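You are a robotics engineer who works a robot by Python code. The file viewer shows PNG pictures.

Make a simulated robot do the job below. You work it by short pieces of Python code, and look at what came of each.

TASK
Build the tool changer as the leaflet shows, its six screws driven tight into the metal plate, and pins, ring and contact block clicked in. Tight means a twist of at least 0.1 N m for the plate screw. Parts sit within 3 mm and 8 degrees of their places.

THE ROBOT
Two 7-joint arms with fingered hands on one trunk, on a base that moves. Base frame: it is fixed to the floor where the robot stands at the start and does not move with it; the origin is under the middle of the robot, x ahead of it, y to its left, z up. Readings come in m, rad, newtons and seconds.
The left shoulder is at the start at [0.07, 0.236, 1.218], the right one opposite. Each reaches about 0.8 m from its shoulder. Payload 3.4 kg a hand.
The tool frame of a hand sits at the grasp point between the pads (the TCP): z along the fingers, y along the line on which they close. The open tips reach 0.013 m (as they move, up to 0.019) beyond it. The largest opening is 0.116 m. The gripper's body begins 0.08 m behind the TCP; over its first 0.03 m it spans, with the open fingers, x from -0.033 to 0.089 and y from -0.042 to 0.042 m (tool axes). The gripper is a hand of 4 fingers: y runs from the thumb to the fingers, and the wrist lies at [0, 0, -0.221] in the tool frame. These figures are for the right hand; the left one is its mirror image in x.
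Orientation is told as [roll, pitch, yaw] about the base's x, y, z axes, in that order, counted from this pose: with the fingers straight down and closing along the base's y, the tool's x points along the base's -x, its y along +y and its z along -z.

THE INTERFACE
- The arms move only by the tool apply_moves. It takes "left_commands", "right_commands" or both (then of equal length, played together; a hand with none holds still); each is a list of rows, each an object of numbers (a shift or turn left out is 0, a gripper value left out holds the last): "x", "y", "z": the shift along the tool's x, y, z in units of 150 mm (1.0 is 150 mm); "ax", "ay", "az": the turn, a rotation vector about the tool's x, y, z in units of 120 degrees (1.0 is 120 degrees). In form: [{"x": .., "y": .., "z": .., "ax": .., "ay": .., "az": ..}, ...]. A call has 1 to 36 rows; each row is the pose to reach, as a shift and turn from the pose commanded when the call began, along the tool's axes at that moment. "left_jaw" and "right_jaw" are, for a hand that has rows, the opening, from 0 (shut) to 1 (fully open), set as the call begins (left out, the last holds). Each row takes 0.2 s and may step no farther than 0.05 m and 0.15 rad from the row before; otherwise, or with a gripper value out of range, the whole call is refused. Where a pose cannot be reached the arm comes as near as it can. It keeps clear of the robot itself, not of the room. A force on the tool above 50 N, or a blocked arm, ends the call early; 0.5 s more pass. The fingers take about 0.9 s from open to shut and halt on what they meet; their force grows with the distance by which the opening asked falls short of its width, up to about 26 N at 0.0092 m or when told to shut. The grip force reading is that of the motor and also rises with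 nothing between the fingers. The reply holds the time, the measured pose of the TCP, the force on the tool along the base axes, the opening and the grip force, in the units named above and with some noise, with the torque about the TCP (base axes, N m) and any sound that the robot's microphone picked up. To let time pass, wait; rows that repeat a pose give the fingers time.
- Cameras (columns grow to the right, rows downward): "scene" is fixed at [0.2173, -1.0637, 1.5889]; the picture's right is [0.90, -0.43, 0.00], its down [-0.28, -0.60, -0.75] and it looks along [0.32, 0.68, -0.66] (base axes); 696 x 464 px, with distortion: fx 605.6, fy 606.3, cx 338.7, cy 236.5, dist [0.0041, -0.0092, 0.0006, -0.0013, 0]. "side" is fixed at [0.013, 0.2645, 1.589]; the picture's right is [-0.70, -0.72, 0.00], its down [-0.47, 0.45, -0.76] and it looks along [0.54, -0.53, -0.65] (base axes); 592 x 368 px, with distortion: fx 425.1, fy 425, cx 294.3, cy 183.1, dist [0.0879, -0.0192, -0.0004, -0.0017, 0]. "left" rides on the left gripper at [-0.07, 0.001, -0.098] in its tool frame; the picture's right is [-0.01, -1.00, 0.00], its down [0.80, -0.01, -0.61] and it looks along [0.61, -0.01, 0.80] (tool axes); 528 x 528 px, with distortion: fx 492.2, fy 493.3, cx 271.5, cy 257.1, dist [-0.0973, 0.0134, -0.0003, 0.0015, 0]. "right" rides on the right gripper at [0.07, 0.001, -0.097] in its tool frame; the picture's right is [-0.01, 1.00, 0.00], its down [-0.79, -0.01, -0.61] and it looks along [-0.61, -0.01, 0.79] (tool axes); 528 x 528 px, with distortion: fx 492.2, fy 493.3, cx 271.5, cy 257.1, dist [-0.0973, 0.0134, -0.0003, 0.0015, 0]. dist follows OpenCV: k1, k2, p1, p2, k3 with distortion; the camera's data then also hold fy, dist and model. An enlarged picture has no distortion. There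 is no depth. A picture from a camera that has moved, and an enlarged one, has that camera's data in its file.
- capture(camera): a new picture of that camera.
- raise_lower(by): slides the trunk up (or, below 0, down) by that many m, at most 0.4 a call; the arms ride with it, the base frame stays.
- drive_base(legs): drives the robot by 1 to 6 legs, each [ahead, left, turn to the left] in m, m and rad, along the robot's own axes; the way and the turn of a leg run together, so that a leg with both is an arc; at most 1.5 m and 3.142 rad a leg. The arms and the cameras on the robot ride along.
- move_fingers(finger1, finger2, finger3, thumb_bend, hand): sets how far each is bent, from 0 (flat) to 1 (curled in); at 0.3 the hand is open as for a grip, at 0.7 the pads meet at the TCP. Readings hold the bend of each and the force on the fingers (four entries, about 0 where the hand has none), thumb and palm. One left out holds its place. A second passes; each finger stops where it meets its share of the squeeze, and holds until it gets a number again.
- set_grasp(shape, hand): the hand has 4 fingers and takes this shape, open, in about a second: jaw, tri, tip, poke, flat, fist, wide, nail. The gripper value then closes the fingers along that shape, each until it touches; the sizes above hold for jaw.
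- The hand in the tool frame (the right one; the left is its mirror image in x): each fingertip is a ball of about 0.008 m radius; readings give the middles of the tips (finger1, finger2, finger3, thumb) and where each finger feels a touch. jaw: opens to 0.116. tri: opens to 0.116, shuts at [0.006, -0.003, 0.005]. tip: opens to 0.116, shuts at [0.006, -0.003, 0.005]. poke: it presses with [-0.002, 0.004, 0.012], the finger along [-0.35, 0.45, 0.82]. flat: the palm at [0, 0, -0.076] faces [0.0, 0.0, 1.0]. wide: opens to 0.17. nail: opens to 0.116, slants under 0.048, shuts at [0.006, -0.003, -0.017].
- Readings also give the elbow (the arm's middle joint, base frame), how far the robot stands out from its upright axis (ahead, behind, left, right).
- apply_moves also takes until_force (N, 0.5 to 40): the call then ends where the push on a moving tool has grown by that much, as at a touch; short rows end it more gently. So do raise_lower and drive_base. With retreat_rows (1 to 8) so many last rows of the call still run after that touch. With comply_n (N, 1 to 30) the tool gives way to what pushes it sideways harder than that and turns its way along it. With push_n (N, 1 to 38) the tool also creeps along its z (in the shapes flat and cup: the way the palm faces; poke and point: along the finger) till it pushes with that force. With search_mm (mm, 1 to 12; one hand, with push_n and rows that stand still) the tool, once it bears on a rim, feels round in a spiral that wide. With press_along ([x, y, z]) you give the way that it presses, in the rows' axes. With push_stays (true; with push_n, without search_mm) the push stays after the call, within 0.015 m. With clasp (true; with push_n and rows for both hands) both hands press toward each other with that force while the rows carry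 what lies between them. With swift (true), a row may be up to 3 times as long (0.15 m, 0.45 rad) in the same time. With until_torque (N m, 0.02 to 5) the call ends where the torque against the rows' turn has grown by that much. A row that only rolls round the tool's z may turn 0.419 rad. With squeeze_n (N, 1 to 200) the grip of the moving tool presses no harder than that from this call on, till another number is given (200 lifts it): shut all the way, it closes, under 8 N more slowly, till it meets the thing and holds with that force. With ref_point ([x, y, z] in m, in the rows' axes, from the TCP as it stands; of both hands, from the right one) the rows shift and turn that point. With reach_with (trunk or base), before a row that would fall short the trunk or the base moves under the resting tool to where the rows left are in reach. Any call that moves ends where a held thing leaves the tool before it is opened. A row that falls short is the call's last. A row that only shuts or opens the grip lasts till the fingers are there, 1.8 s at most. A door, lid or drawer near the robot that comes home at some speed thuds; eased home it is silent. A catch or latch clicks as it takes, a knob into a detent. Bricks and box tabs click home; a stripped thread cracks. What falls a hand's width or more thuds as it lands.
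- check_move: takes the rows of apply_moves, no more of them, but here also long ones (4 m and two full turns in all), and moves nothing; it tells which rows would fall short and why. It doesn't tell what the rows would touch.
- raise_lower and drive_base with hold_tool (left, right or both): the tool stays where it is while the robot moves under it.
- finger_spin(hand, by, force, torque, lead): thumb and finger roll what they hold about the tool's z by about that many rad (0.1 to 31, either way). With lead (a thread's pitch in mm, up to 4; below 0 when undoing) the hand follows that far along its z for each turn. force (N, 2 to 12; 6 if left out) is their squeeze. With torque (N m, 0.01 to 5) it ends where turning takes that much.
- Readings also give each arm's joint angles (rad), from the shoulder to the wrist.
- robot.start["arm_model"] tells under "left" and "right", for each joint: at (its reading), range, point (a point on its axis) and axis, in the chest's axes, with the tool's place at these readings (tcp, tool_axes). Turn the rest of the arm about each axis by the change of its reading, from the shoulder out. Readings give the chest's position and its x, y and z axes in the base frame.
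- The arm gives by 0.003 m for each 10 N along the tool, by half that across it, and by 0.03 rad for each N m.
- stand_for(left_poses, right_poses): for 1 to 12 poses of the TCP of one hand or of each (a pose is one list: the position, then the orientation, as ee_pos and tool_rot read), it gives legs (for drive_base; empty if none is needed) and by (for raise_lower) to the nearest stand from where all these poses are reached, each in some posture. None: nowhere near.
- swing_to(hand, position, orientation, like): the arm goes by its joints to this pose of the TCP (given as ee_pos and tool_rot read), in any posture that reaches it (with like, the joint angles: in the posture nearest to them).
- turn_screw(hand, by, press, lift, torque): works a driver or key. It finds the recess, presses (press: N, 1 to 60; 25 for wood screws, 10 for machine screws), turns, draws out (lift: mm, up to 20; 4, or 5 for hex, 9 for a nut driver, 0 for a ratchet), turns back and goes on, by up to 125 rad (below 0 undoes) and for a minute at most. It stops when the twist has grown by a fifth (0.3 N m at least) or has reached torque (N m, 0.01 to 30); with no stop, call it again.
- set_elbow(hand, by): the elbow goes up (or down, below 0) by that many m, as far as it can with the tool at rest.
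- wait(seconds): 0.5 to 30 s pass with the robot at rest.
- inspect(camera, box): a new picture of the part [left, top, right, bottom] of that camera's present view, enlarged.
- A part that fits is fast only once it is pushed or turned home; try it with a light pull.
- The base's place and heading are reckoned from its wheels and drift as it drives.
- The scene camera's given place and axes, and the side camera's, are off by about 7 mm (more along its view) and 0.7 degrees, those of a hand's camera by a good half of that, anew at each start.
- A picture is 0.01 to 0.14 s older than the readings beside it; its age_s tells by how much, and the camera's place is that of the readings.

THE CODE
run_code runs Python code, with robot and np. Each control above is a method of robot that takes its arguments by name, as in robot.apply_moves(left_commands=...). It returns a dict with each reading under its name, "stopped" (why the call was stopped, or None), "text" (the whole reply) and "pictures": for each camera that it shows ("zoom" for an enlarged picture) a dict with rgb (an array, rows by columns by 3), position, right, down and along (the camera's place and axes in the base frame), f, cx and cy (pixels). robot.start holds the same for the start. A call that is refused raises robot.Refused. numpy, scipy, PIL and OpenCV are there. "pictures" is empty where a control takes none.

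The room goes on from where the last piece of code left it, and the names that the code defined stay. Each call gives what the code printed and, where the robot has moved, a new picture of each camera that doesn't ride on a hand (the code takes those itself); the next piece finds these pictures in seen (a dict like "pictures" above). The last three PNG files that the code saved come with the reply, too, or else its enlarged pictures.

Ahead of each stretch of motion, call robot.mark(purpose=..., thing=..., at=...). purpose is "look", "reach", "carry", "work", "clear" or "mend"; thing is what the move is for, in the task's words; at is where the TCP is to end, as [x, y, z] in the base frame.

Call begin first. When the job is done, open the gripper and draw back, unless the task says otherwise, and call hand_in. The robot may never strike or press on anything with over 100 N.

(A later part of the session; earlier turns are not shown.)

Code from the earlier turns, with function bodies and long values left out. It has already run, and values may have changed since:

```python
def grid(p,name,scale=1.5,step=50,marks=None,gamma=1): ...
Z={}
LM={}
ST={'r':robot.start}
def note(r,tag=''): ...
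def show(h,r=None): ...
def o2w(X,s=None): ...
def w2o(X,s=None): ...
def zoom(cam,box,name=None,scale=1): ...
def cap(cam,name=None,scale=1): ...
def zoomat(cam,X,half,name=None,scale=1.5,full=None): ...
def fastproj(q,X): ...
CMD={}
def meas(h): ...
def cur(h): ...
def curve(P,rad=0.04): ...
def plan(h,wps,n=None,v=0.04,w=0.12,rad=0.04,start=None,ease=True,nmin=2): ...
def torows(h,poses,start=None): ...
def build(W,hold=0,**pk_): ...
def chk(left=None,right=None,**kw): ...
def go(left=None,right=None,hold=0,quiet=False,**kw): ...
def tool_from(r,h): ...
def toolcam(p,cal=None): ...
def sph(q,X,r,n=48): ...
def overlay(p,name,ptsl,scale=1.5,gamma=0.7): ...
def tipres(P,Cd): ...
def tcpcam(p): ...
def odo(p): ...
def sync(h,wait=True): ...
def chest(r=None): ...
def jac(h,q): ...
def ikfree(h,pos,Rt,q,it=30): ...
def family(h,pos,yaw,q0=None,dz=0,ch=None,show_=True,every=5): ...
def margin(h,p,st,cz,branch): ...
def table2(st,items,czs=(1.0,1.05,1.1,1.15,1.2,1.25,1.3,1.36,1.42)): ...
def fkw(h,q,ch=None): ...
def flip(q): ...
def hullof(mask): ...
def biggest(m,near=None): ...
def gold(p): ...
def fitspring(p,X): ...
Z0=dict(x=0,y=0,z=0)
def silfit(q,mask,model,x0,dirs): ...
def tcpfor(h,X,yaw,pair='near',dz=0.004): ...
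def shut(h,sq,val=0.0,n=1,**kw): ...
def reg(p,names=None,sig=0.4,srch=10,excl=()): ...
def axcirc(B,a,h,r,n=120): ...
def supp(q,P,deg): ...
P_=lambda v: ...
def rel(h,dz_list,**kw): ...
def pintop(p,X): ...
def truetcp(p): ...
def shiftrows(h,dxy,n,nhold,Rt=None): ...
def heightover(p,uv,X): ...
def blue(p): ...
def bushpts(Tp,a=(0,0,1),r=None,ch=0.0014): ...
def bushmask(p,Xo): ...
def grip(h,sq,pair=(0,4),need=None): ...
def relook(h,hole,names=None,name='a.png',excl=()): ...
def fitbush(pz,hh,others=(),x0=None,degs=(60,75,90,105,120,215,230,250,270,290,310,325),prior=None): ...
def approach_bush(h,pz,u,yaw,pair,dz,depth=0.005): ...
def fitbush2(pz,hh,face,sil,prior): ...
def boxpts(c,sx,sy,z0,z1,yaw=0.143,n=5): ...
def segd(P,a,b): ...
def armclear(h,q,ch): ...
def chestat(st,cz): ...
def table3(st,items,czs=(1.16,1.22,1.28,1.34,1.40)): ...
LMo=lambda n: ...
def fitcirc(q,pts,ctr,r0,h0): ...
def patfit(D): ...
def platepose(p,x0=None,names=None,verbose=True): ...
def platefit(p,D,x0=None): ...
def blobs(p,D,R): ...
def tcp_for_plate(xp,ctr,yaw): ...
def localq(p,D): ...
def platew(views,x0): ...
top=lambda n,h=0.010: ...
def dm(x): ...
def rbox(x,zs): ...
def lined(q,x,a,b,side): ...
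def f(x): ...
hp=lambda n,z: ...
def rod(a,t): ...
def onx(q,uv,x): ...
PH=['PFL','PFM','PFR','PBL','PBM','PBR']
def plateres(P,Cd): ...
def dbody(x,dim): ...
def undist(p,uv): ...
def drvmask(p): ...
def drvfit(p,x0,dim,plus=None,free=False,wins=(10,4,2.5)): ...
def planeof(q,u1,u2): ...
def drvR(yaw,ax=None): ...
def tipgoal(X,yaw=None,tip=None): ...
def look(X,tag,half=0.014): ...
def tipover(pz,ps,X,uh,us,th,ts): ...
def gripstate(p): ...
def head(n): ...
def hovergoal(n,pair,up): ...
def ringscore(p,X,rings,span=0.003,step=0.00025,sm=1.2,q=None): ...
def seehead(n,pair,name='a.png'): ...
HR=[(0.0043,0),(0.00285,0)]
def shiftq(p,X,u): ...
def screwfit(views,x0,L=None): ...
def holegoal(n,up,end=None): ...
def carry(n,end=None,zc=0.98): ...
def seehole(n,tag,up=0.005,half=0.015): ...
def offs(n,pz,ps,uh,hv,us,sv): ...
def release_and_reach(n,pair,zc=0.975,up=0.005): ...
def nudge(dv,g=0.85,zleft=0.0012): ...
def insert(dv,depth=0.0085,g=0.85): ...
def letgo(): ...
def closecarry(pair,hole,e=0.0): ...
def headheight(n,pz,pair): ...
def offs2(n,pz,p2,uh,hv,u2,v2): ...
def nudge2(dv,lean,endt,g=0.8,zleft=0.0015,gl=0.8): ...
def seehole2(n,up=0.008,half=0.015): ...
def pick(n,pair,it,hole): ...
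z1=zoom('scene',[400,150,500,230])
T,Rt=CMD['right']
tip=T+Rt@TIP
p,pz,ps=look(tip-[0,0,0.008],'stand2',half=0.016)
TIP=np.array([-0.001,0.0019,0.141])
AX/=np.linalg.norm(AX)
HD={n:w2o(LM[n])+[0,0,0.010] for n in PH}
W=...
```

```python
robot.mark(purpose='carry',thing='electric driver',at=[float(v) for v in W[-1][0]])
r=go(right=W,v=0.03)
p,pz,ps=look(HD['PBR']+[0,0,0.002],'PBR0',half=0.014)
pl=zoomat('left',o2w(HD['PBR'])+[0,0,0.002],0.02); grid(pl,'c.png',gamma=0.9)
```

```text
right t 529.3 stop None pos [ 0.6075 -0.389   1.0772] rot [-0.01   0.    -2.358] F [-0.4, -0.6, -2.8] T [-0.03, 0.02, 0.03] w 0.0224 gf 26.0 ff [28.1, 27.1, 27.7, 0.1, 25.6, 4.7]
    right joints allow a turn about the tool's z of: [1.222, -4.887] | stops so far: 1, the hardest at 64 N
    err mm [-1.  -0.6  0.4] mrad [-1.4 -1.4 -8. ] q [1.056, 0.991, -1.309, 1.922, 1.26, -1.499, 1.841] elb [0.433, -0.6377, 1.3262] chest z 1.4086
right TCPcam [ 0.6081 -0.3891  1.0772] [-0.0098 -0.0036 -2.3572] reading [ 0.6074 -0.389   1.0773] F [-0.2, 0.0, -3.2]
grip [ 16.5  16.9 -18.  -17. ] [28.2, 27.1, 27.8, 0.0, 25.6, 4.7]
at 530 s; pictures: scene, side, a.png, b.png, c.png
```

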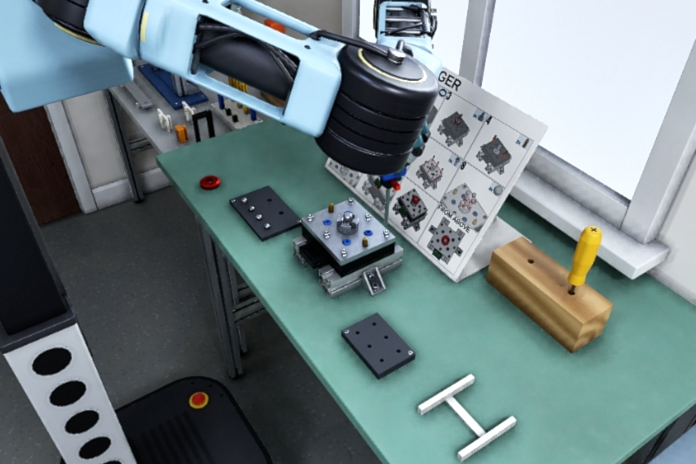

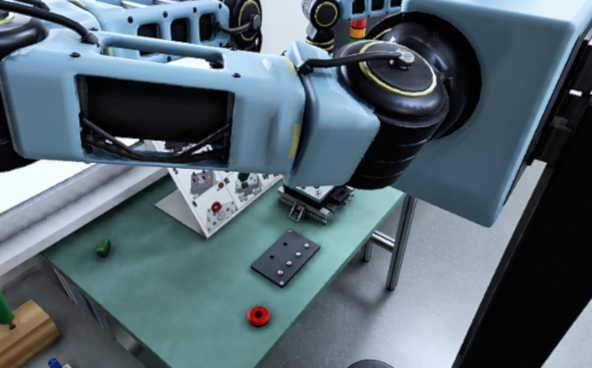

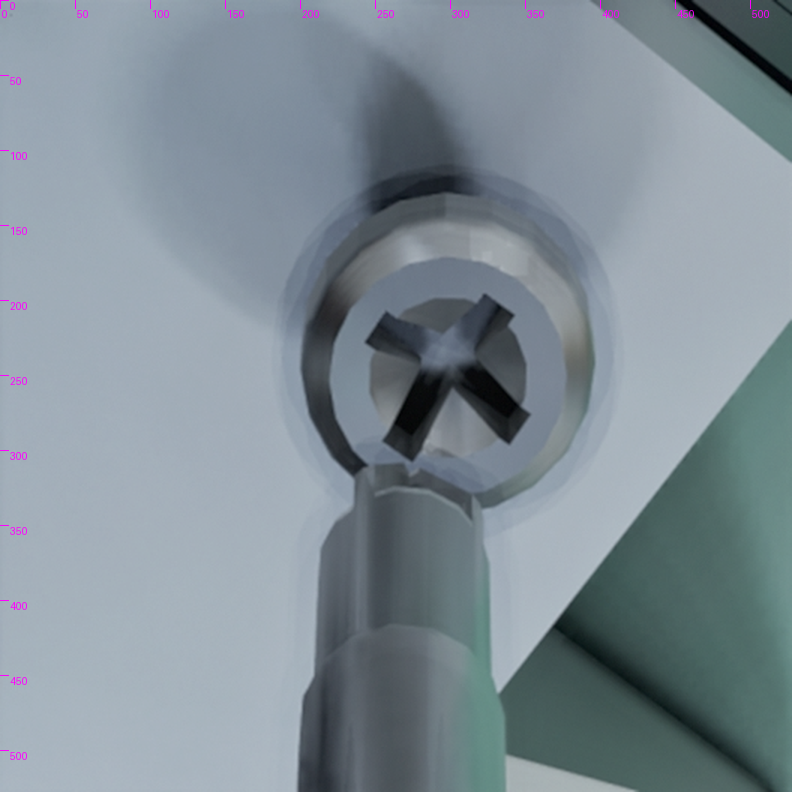

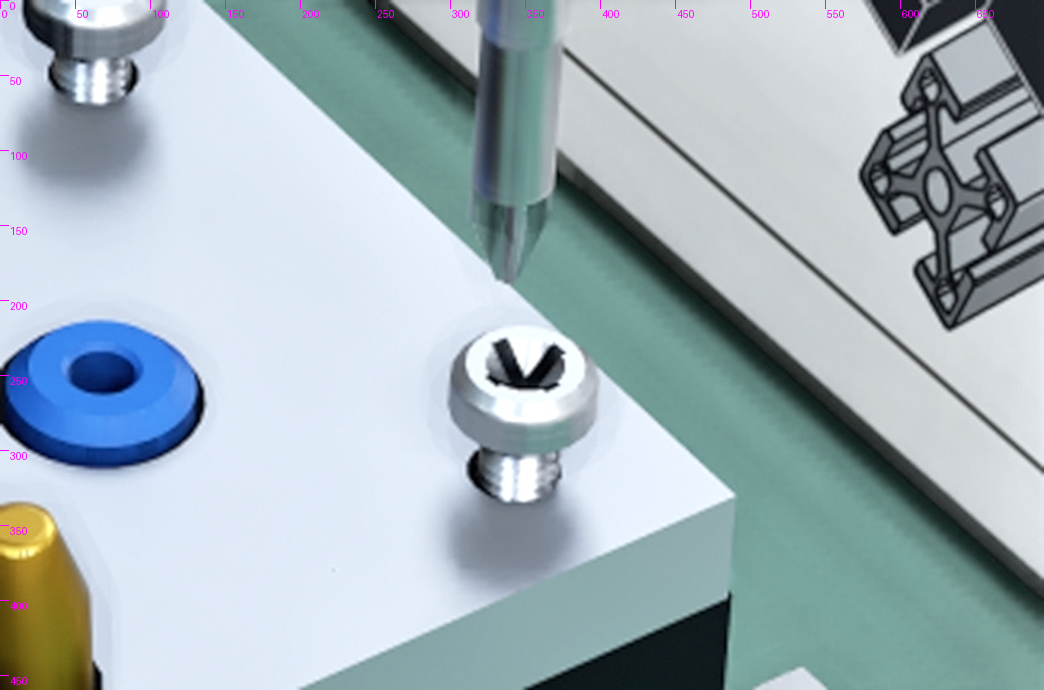

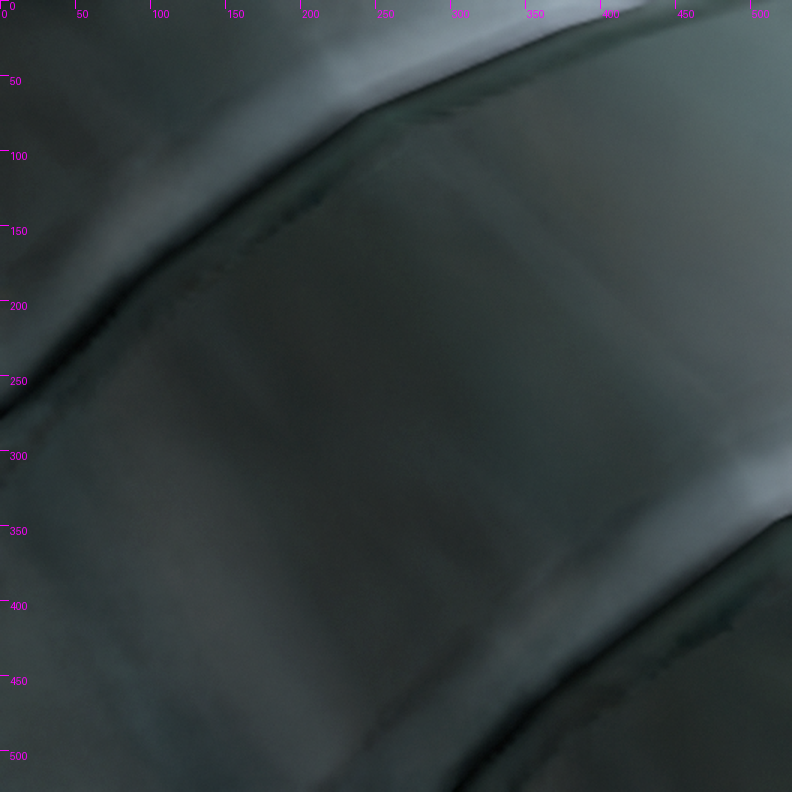

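```python
d,it=tipover(pz,ps,HD['PBR'],(448,377),(525,365),(406,517),(505,279))
print(HR)
```

```text
tip-target mm [-2.45 -0.34  9.36] [0.06, 0.06] cam shifts [-1.9  0.2] [-0.4  0.1] tip in tool [ -1.6   1.8 140.1]
[(0.0043, 0), (0.00285, 0)]
at 530 s; pictures: none, as the robot has not moved
```

```python
TIP=np.array([-0.0016,0.0018,0.1403])
def aim(d,zleft=0.001,g=0.95):
    T,Rt=CMD['right']; dd=np.array([-g*d[0],-g*d[1],0]); G=T+dd-[0,0,d[2]-zleft]
    robot.mark(purpose='carry',thing='electric driver',at=[float(v) for v in G])
    PS=[(T+dd*0.8-[0,0,(d[2]-zleft)*0.4],Rt),(T+dd-[0,0,(d[2]-zleft)*0.8],Rt),(G,Rt)]
    r=note(robot.apply_moves(right_commands=torows('right',PS),until_force=3)); CMD['right']=None; show('right'); return r
r=aim(d,0.001)
p,pz,ps=look(HD['PBR']+[0,0,0.002],'PBR1',half=0.014)
```

```text
right t 531.1 stop None pos [ 0.609  -0.3877  1.0686] rot [-0.01   0.    -2.358] F [-0.7, -0.5, -2.5] T [-0.01, -0.04, -0.01] w 0.0224 gf 25.6 ff [28.1, 27.2, 27.5, 0.1, 25.7, 4.7]
    right joints allow a turn about the tool's z of: [1.222, -4.887] | stops so far: 1, the hardest at 64 N
right TCPcam [ 0.6086 -0.3874  1.0678] [-0.0091 -0.0041 -2.3569] reading [ 0.609  -0.3877  1.0685] F [0.1, -0.6, -3.7]
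grip [ 16.5  16.9 -18.  -17. ] [28.1, 27.1, 27.5, 0.1, 25.6, 4.6]
at 532 s; pictures: scene, side, a.png, b.png
```

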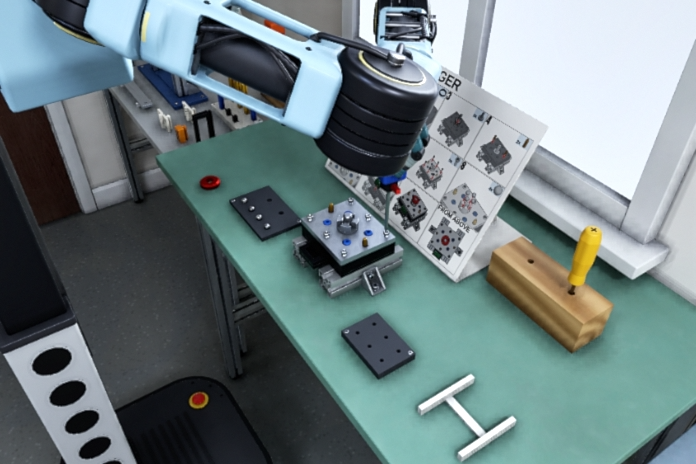

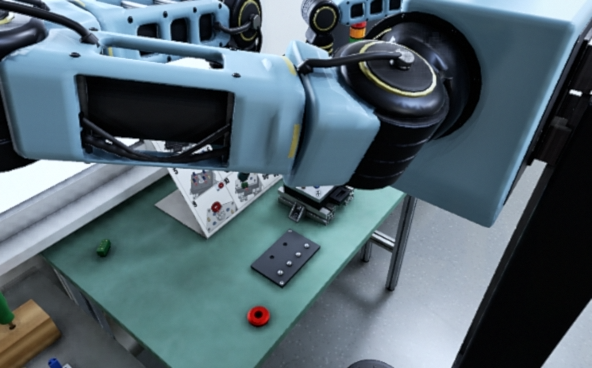

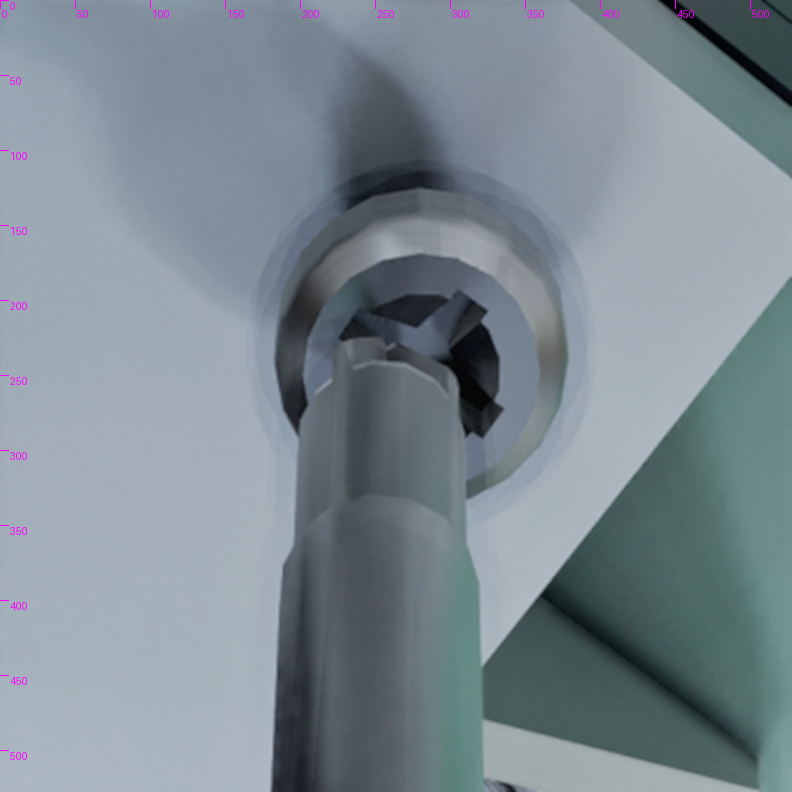

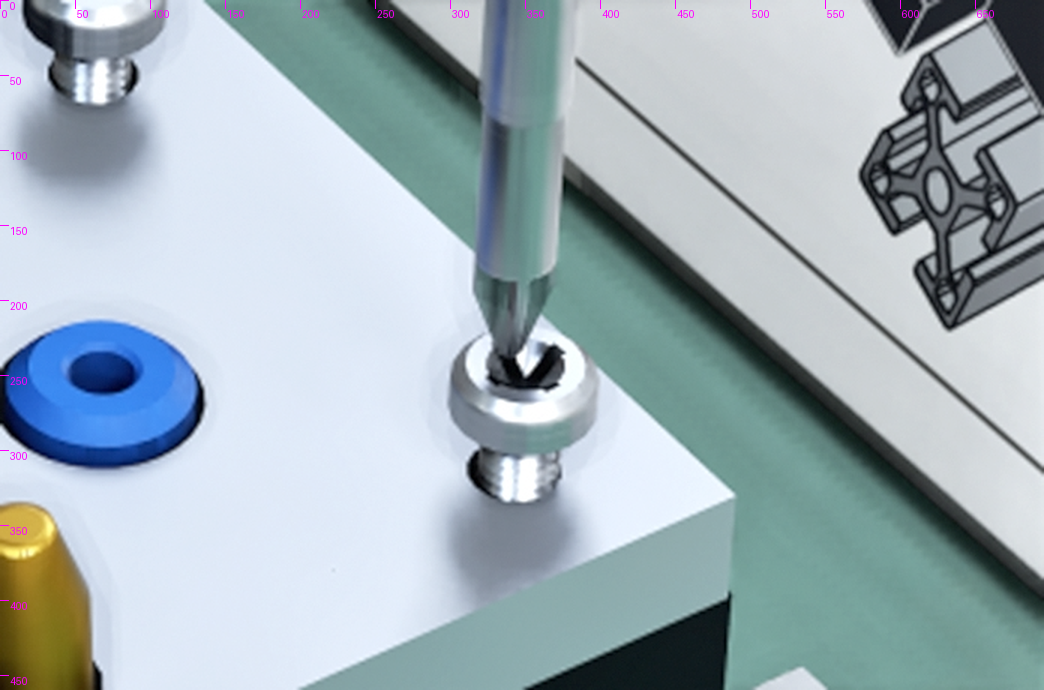

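```python
d,it=tipover(pz,ps,HD['PBR'],(421,373),(525,365),(383,392),(509,353))
r=aim(d,-0.002,g=0.85)
T,Rt=cur('right'); robot.mark(purpose='work',thing='screw',at=[float(v) for v in T-[0,0,0.007]])
r=note(robot.apply_moves(right_commands=[Z0]*12,push_n=14)); CMD['right']=None; show('right'); print(r['text'])
p,pz,ps=look(HD['PBR']-[0,0,0.002],'PBR2',half=0.014)
```

```text
tip-target mm [-1.13  0.69  1.05] [0.11, 0.11] cam shifts [-0.9  0.3] [-0.4  0.1] tip in tool [ -1.3   1.8 139.1]
right t 532.8 stop None pos [ 0.6096 -0.3875  1.0649] rot [-0.01  -0.004 -2.358] F [-0.9, -0.1, -2.1] T [-0.09, 0.06, 0.0] w 0.0224 gf 26.0 ff [28.0, 27.6, 28.1, 0.0, 25.7, 4.9]
    right joints allow a turn about the tool's z of: [1.222, -4.887] | stops so far: 1, the hardest at 64 N
right t 536.0 stop None pos [ 0.6101 -0.3869  1.0609] rot [-0.005 -0.005 -2.357] F [-1.8, -1.8, 9.1] T [-0.19, 0.14, -0.01] w 0.0229 gf 26.2 ff [29.1, 30.3, 31.0, 0.1, 27.5, 7.0]
    right joints allow a turn about the tool's z of: [1.222, -4.887] | stops so far: 1, the hardest at 64 N
t: 536.0
left_ee_pos: [0.4421, -0.0382, 1.1883]
left_tool_rot: [0.005, 0.001, 1.585]
left_force: [-0.1, 0.0, -0.1]
left_mean force: [0.08, -0.04, 0.1]
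left_wrist_torque: [0.04, 0.0, -0.01]
left_gripper_width: 0.0264
left_finger_force: 0.0
left_shape: tip
left_bend: [0.61, 0.61, 0.61, 0.61]
left_finger forces: [0.0, 0.0, 0.1, 0.1, 0.1, 0.0]
left_fingertips: [[-0.0189, 0.0206, 0.0052], [0.0189, 0.0209, 0.0051], [0.0185, -0.0214, 0.0049], [-0.0175, -0.0204, 0.0046]]
left_joint angles: [1.904, 0.909, -1.885, 2.381, -1.461, 1.391, 1.295]
left_elbow: [0.3241, 0.2425, 1.4603]
right_ee_pos: [0.6101, -0.3869, 1.0609]
right_tool_rot: [-0.005, -0.005, -2.357]
right_force: [-1.8, -1.8, 9.1]
right_mean force: [-0.42, -1.17, 8.18]
right_wrist_torque: [-0.19, 0.14, -0.01]
right_gripper_width: 0.0229
right_finger_force: 26.2
right_shape: jaw
right_bend: [0.64, 0.64, 0.63, 0.62]
right_finger forces: [29.1, 30.3, 31.0, 0.1, 27.5, 7.0]
right_fingertips: [[0.0191, 0.0165, 0.0038], [-0.0185, 0.0169, 0.0035], [-0.0185, -0.018, 0.004], [0.0196, -0.017, 0.0031]]
right_touch: [[0.0152, 0.0137, 0.0039], [-0.0155, 0.0136, 0.0035], [-0.0143, -0.0141, 0.0039], [0.0153, -0.0144, 0.0035]]
right_joint angles: [1.035, 0.969, -1.321, 1.883, 1.232, -1.477, 1.831]
right_elbow: [0.4329, -0.6343, 1.3219]
right joints allow a turn about the tool's z of: [1.222, -4.887]
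trunk travel left (down, up): [-0.916, 0.024]
robot x, y, heading: [0.1437, -0.2299, 0.151]
stands out: [0.521, 0.263, 0.503, 0.515]
chest position: [0.146, -0.2272, 1.4087]
chest axes: [[0.9888, 0.1494, -0.0014], [-0.1494, 0.9888, 0.0], [0.0014, 0.0002, 1.0]]
stops so far: 1, the hardest at 64 N
right TCPcam [ 0.6099 -0.3872  1.061 ] [-0.0082 -0.0046 -2.3556] reading [ 0.6096 -0.388   1.0612] F [-0.8, -0.8, 5.5]
grip [ 16.5  16.9 -18.  -17.1] [29.0, 30.2, 31.0, 0.0, 27.3, 6.5]
at 539 s; pictures: scene, side, a.png, b.png
```

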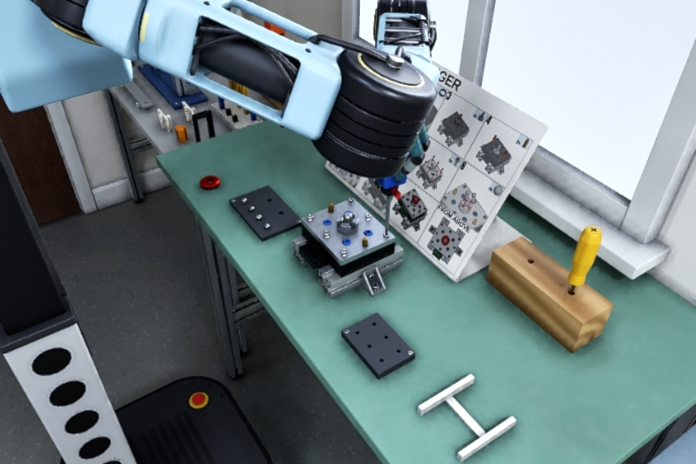

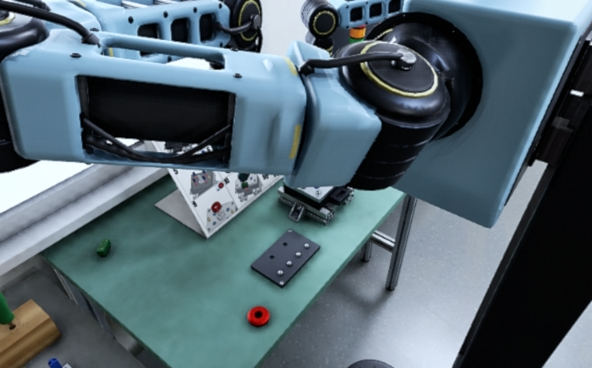

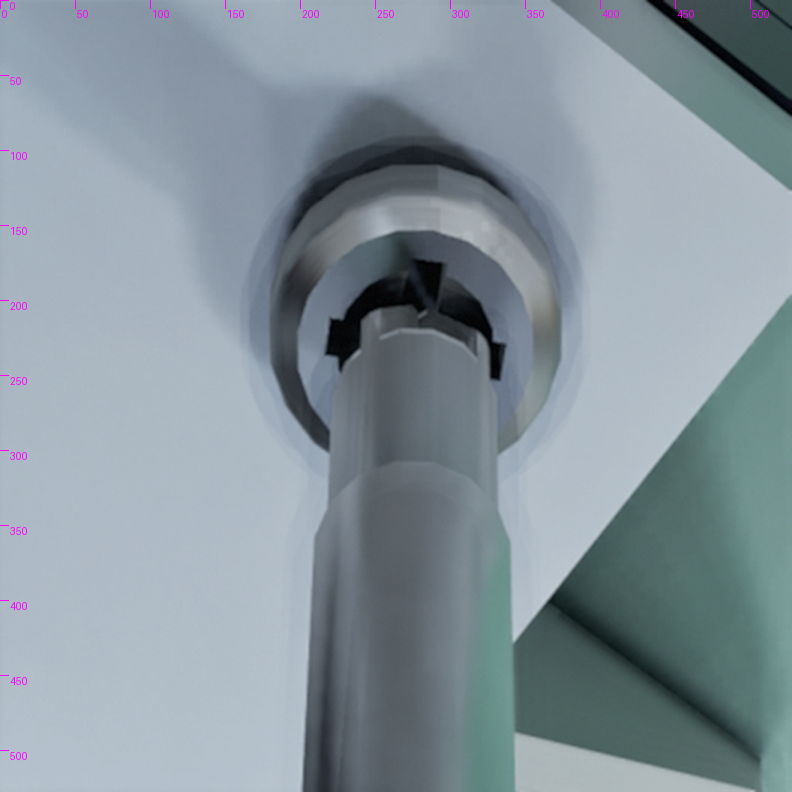

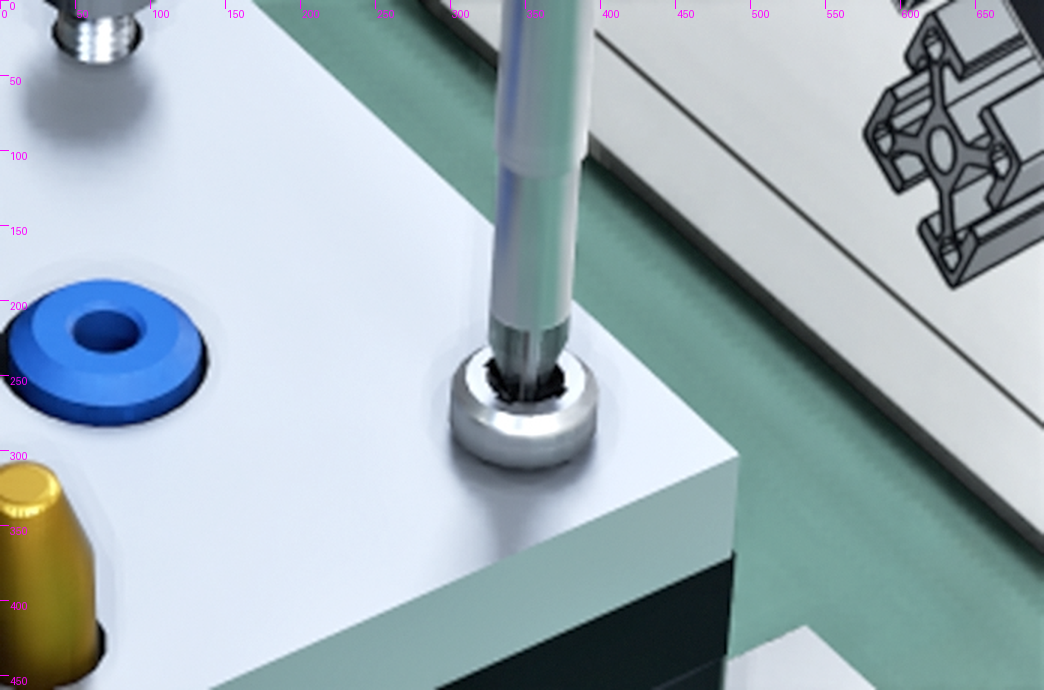

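```python
r=note(robot.apply_moves(right_commands=[Z0]*12,push_n=16)); CMD['right']=None; show('right'); print(r.get('heard'),r['right_mean force'],[k for k in r if k not in ST.get('keys',r)]); print(r['text'][-600:])
p,pz,ps=look(HD['PBR']-[0,0,0.002],'PBR3',half=0.014); print(ST['r']['right_wrist_torque'])
```

```text
right t 543.9 stop None pos [ 0.6092 -0.3872  1.0584] rot [-0.006 -0.003 -2.35 ] F [-1.8, 0.4, 12.3] T [-0.17, 0.14, 0.38] w 0.0233 gf 25.8 ff [36.3, 27.9, 33.8, 0.0, 22.8, 9.4]
    right joints allow a turn about the tool's z of: [1.222, -4.887] | stops so far: 1, the hardest at 64 N
None [-0.66, -1.41, 11.34] []
029]]
right_touch: [[0.015, 0.0141, 0.0041], [-0.0146, 0.0135, 0.0041], [-0.0151, -0.0149, 0.0039], [0.0167, -0.0134, 0.003]]
right_joint angles: [1.028, 0.965, -1.325, 1.876, 1.227, -1.466, 1.82]
right_elbow: [0.435, -0.6336, 1.3212]
right joints allow a turn about the tool's z of: [1.222, -4.887]
trunk travel left (down, up): [-0.916, 0.024]
robot x, y, heading: [0.1437, -0.2299, 0.151]
stands out: [0.52, 0.263, 0.503, 0.515]
chest position: [0.1457, -0.227, 1.4075]
chest axes: [[0.9888, 0.1494, -0.0009], [-0.1494, 0.9888, -0.0003], [0.0009, 0.0004, 1.0]]
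stops so far: 1, the hardest at 64 N
right TCPcam [ 0.6096 -0.387   1.0592] [-0.0057 -0.0027 -2.3495] reading [ 0.609  -0.3872  1.0584] F [-0.3, -1.4, 12.1]
grip [ 16.5  16.2 -18.  -17.3] [35.7, 28.6, 32.9, 0.0, 23.6, 9.8]
[-0.17, 0.11, 0.22]
at 547 s; pictures: scene, side, a.png, b.png
```

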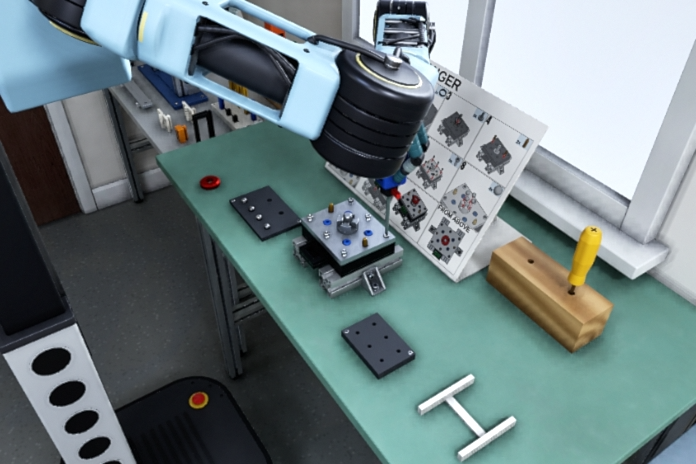

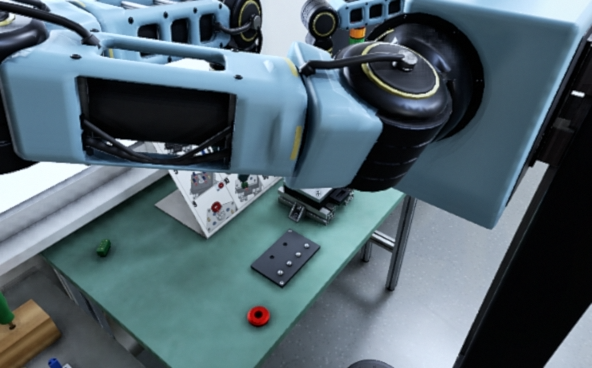

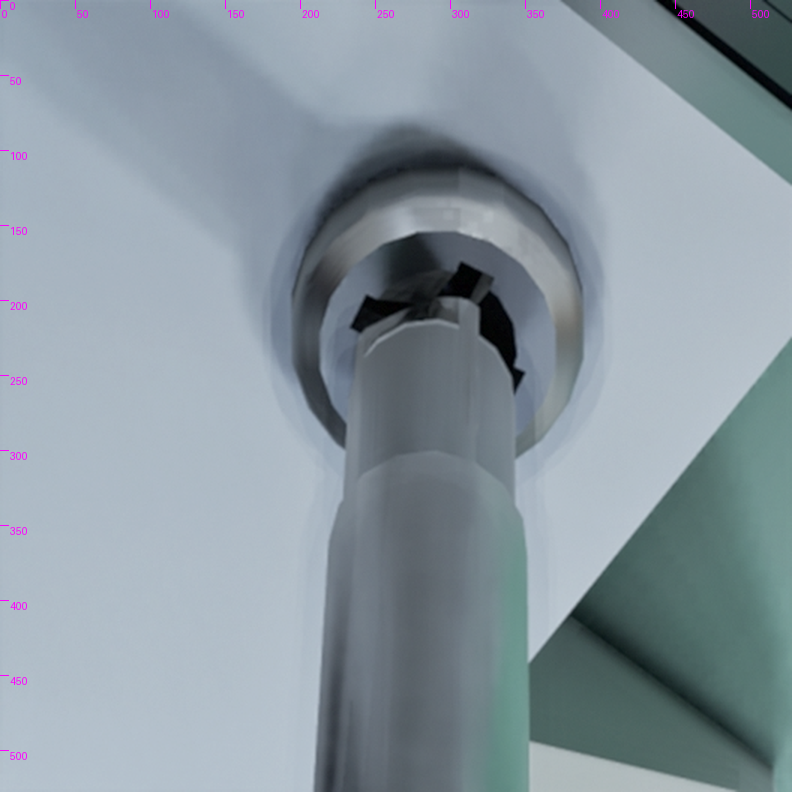

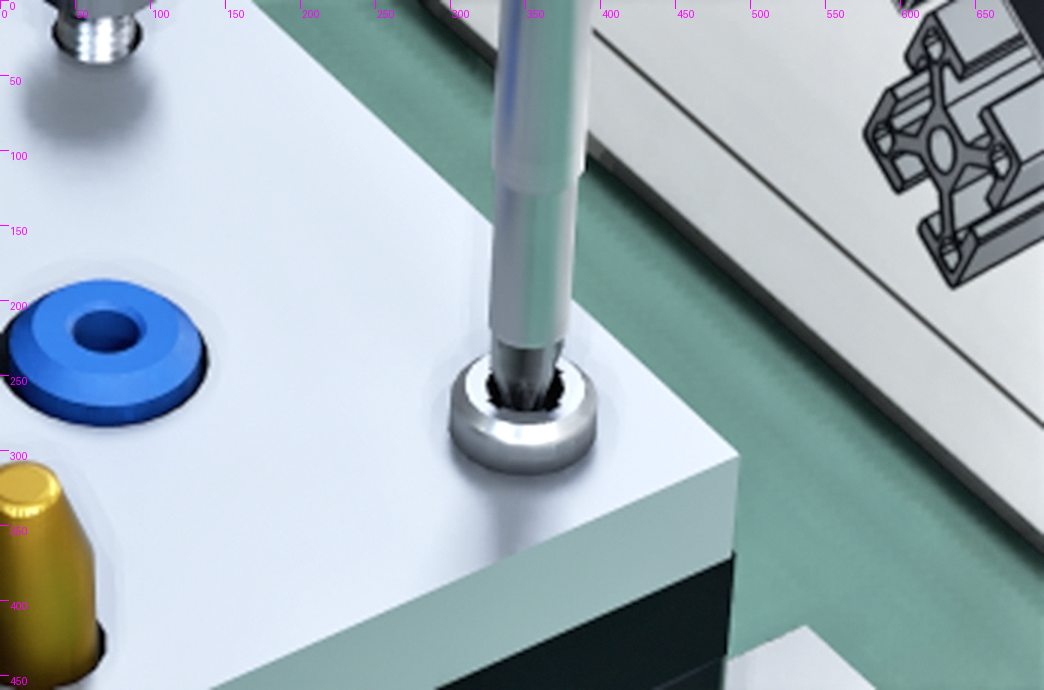

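```python
TIP=np.array([-0.0014,0.0018,0.1397]); DONE={'PBR':0.38}
def nextscrew(n,over=0.006,zt=0.962,off=(0,0)):
    T,Rt=cur('right'); tip=T+Rt@TIP; X=HD[n]+np.r_[off,0]; u=(X-tip)[:2]; L=np.linalg.norm(u); u=np.r_[u/L,0]
    W=[(T+[0,0,0.008],None),(T+[0,0,0.018],None),tipgoal(np.r_[(tip+u*0.015)[:2],zt]),tipgoal(np.r_[(X-u*0.012)[:2],zt]),tipgoal(X+[0,0,over+0.010]),tipgoal(X+[0,0,over])]
    robot.mark(purpose='carry',thing='electric driver',at=[float(v) for v in W[-1][0]])
    r=go(right=W,v=0.018,rad=0.008,quiet=True); print(r['stopped'],r.get('heard'),r['right_force'],r['right_wrist_torque'])
    p,pz,ps=look(HD[n]+[0,0,0.002],n+'0',half=0.014)
    pl=zoomat('left',o2w(HD[n])+[0,0,0.002],0.02); grid(pl,'c.png',gamma=0.9); return p,pz,ps,pl
```

```text
at 547 s; pictures: none, as the robot has not moved
```

```python
p,pz,ps,pl=nextscrew('PFL')
```

```text
None None [-0.2, -0.3, -2.8] [0.01, -0.01, 0.0]
right TCPcam [ 0.5103 -0.2916  1.0669] [-0.0167 -0.0014 -2.3561] reading [ 0.5107 -0.292   1.0671] F [-0.3, -0.2, -2.9]
grip [ 16.5  16.2 -18.  -16.1] [34.1, 29.2, 31.5, 0.1, 26.5, 6.2]
at 551 s; pictures: scene, side, a.png, b.png, c.png
```

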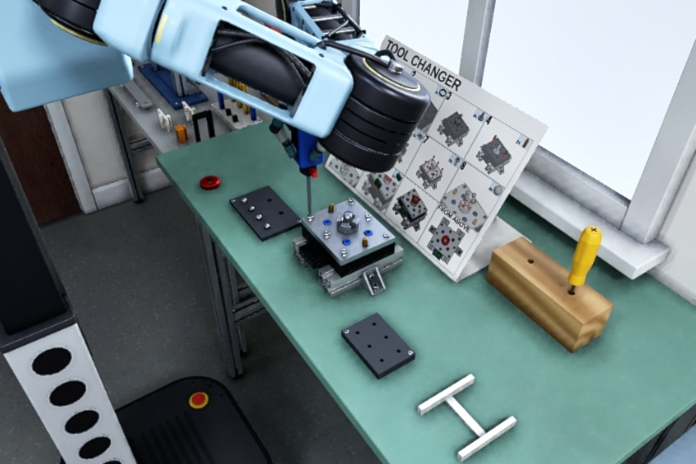

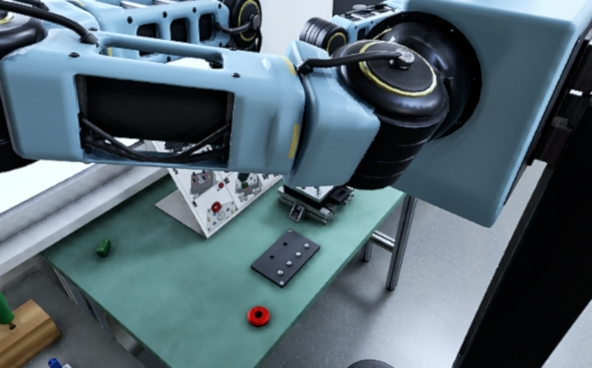

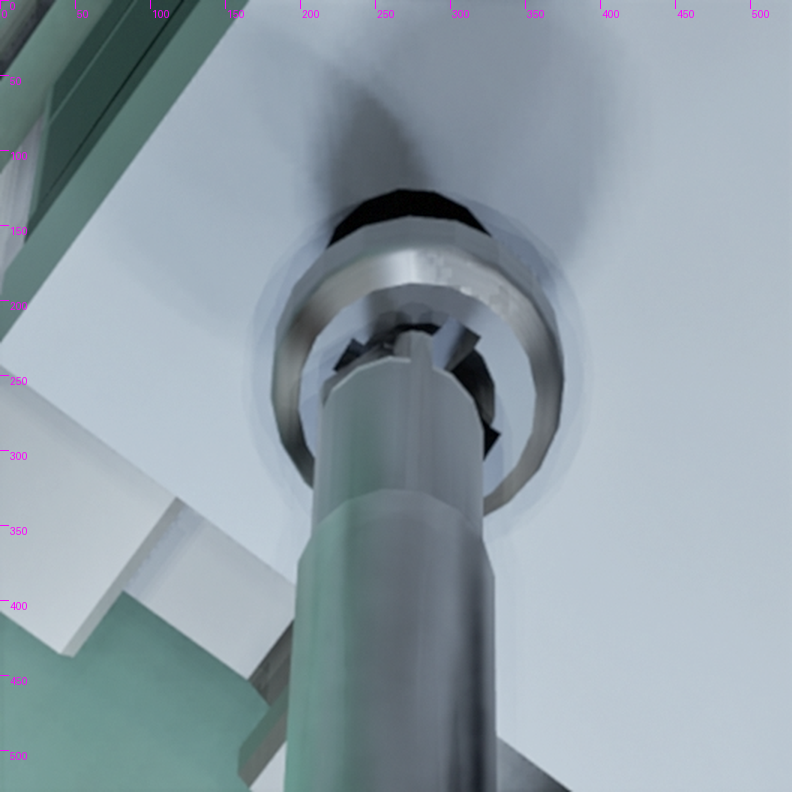

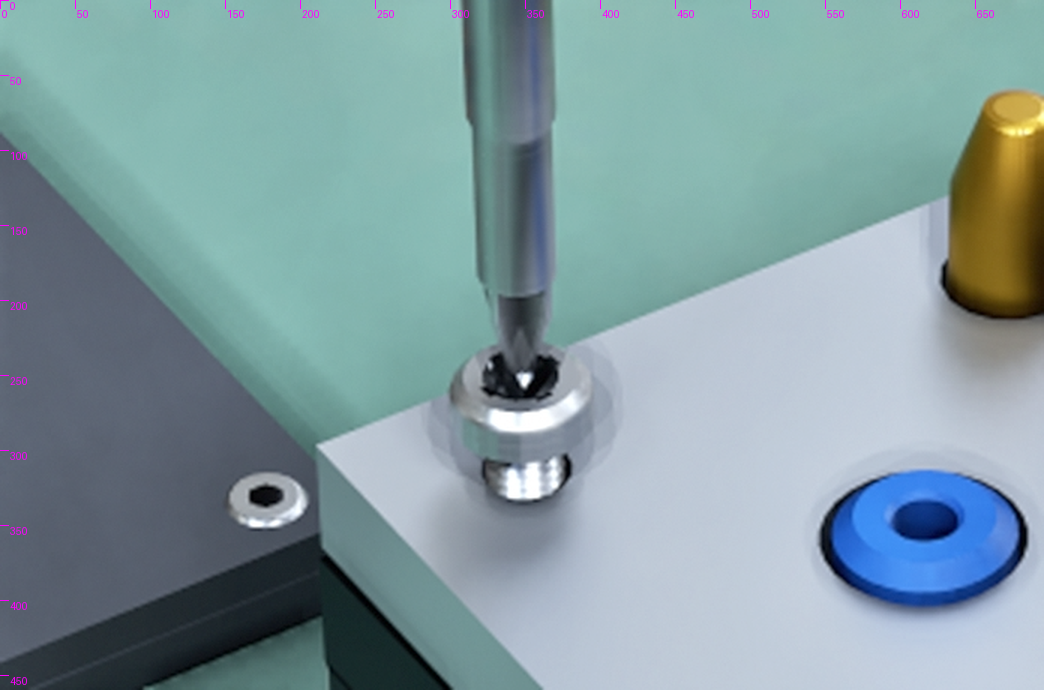

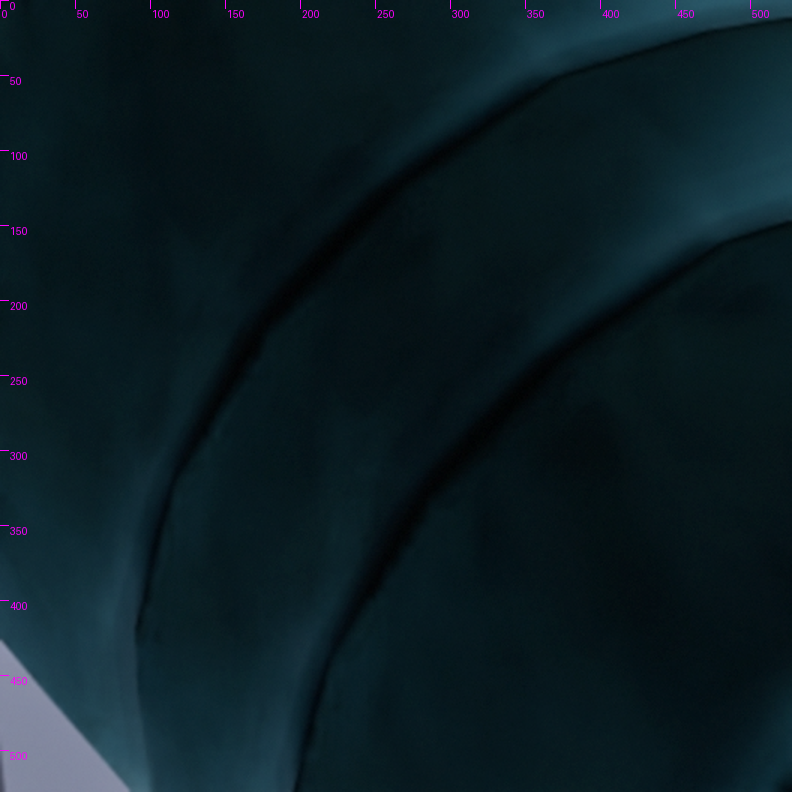

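```python
d,it=tipover(pz,ps,HD['PFL'],(417,398),(521,376),(399,386),(521,366))
def drive(n,d,g=0.8,rows=20,F=16):
    T,Rt=CMD['right']; dd=np.array([-g*d[0],-g*d[1],0]); dz=max(0.001,d[2]+0.002)
    robot.mark(purpose='work',thing='screw',at=[float(v) for v in T+dd-[0,0,dz+0.007]])
    PS=[(T+dd*0.85-[0,0,dz*0.4],Rt),(T+dd-[0,0,dz],Rt)] if dz<0.004 else [(T+dd*0.8-[0,0,dz*0.3],Rt),(T+dd-[0,0,dz*0.65],Rt),(T+dd-[0,0,dz],Rt)]
    r=note(robot.apply_moves(right_commands=torows('right',PS),until_force=4)); CMD['right']=None; show('right')
    r=note(robot.apply_moves(right_commands=[Z0]*rows,push_n=F)); CMD['right']=None; show('right'); print('heard',r.get('heard'),'mean',r['right_mean force'])
    p=cap('right'); Xw=o2w(HD[n]-[0,0,0.004]); pz=zoomat('right',Xw,0.014,full=p); ps=zoomat('scene',Xw,0.016); grid(pz,'a.png',gamma=0.8); grid(ps,'b.png',gamma=0.8); Z['sc_'+n+'done']=ps
    return r
r=drive('PFL',d)
```

```text
tip-target mm [0.12 0.78 0.38] [0.2, 0.2] cam shifts [-0.7 -0.7] [ 0.1 -0.8] tip in tool [ -2.    2.6 138.3]
right t 551.9 stop None pos [ 0.5093 -0.2928  1.0661] rot [-0.016 -0.002 -2.356] F [-0.2, -0.8, -0.8] T [-0.12, 0.07, 0.0] w 0.023 gf 26.6 ff [34.1, 30.1, 31.9, 0.0, 26.3, 6.7]
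    right joints allow a turn about the tool's z of: [1.047, -5.411] | stops so far: 1, the hardest at 64 N
right t 556.3 stop None pos [ 0.5098 -0.2927  1.0577] rot [-0.012  0.    -2.354] F [-0.3, -2.1, 10.3] T [-0.27, 0.13, 0.06] w 0.023 gf 25.9 ff [34.5, 31.6, 32.8, 0.0, 26.6, 9.1]
    right joints allow a turn about the tool's z of: [1.047, -5.411] | stops so far: 1, the hardest at 64 N
heard None mean [-0.76, -1.3, 9.55]
at 559 s; pictures: scene, side, a.png, b.png
```

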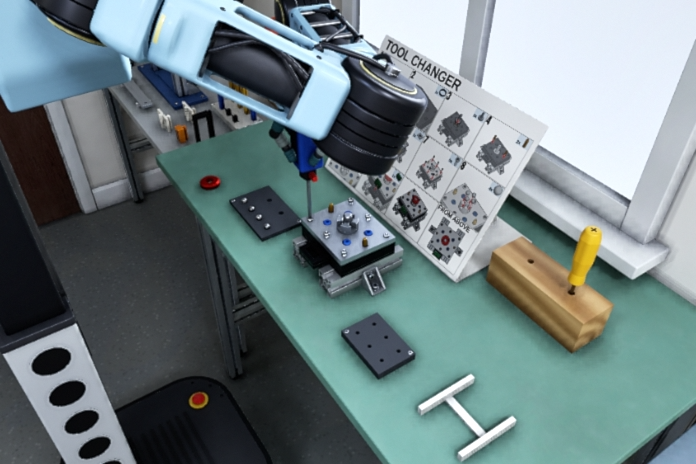

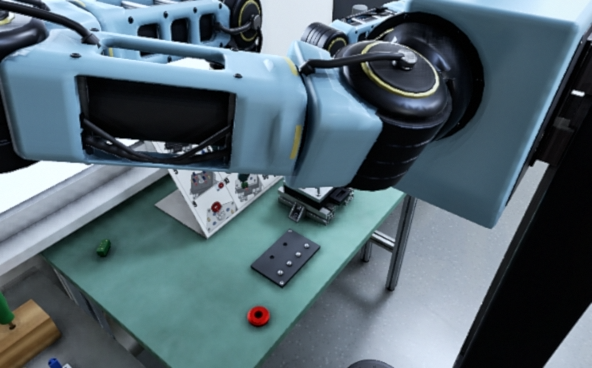

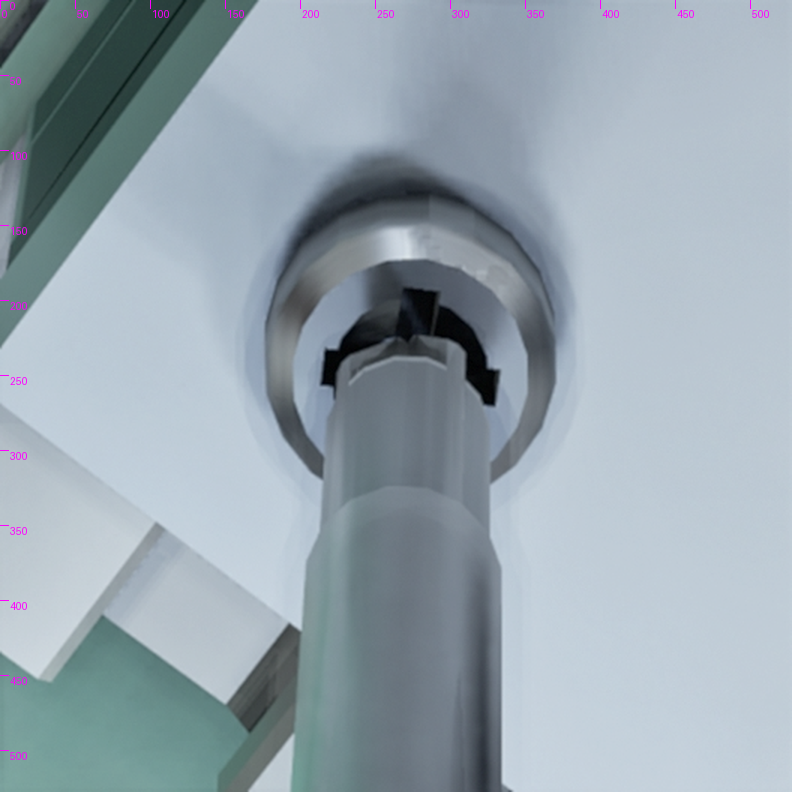

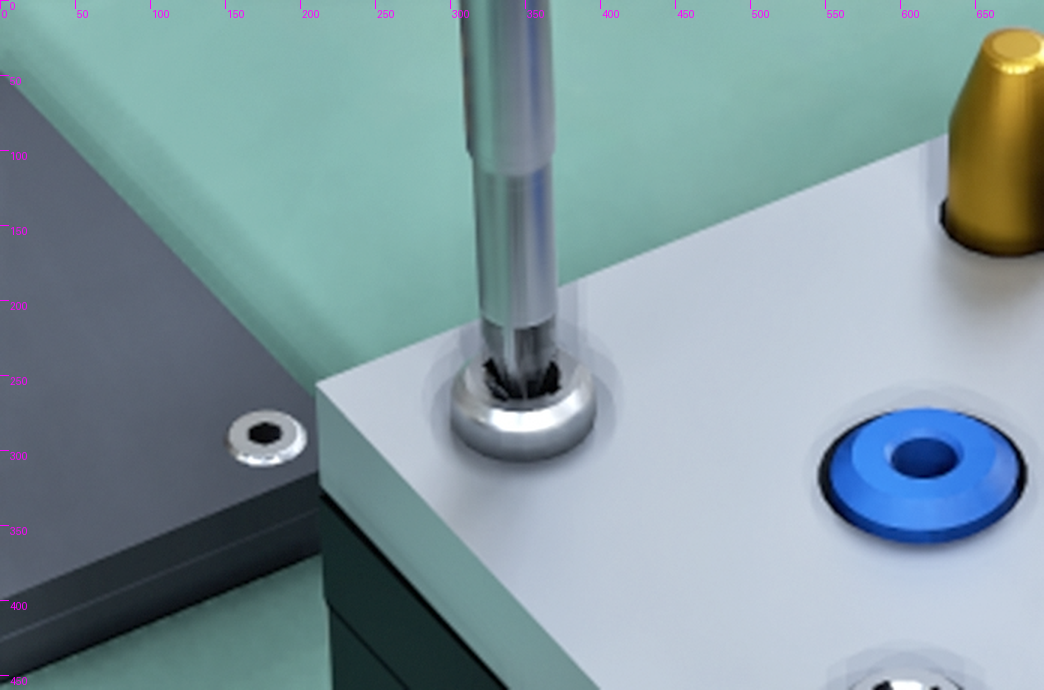

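```python
def more(n,rows=8,F=16):
    r=note(robot.apply_moves(right_commands=[Z0]*rows,push_n=F)); CMD['right']=None; show('right'); print('heard',r.get('heard'),'mean',r['right_mean force'])
    p=cap('right'); Xw=o2w(HD[n]-[0,0,0.004]); pz=zoomat('right',Xw,0.014,full=p); ps=zoomat('scene',Xw,0.016); grid(pz,'a.png',gamma=0.8); grid(ps,'b.png',gamma=0.8); Z['sc_'+n+'done']=ps
    return r
r=more('PFL')
```

```text
right t 562.5 stop None pos [ 0.5096 -0.2925  1.0572] rot [-0.013  0.002 -2.349] F [-0.3, -0.6, 13.0] T [-0.16, 0.12, 0.41] w 0.023 gf 25.8 ff [37.1, 30.1, 37.2, 0.0, 27.4, 11.8]
    right joints allow a turn about the tool's z of: [1.047, -5.411] | stops so far: 1, the hardest at 64 N
heard None mean [-0.98, -0.65, 12.79]
at 565 s; pictures: scene, side, a.png, b.png
```

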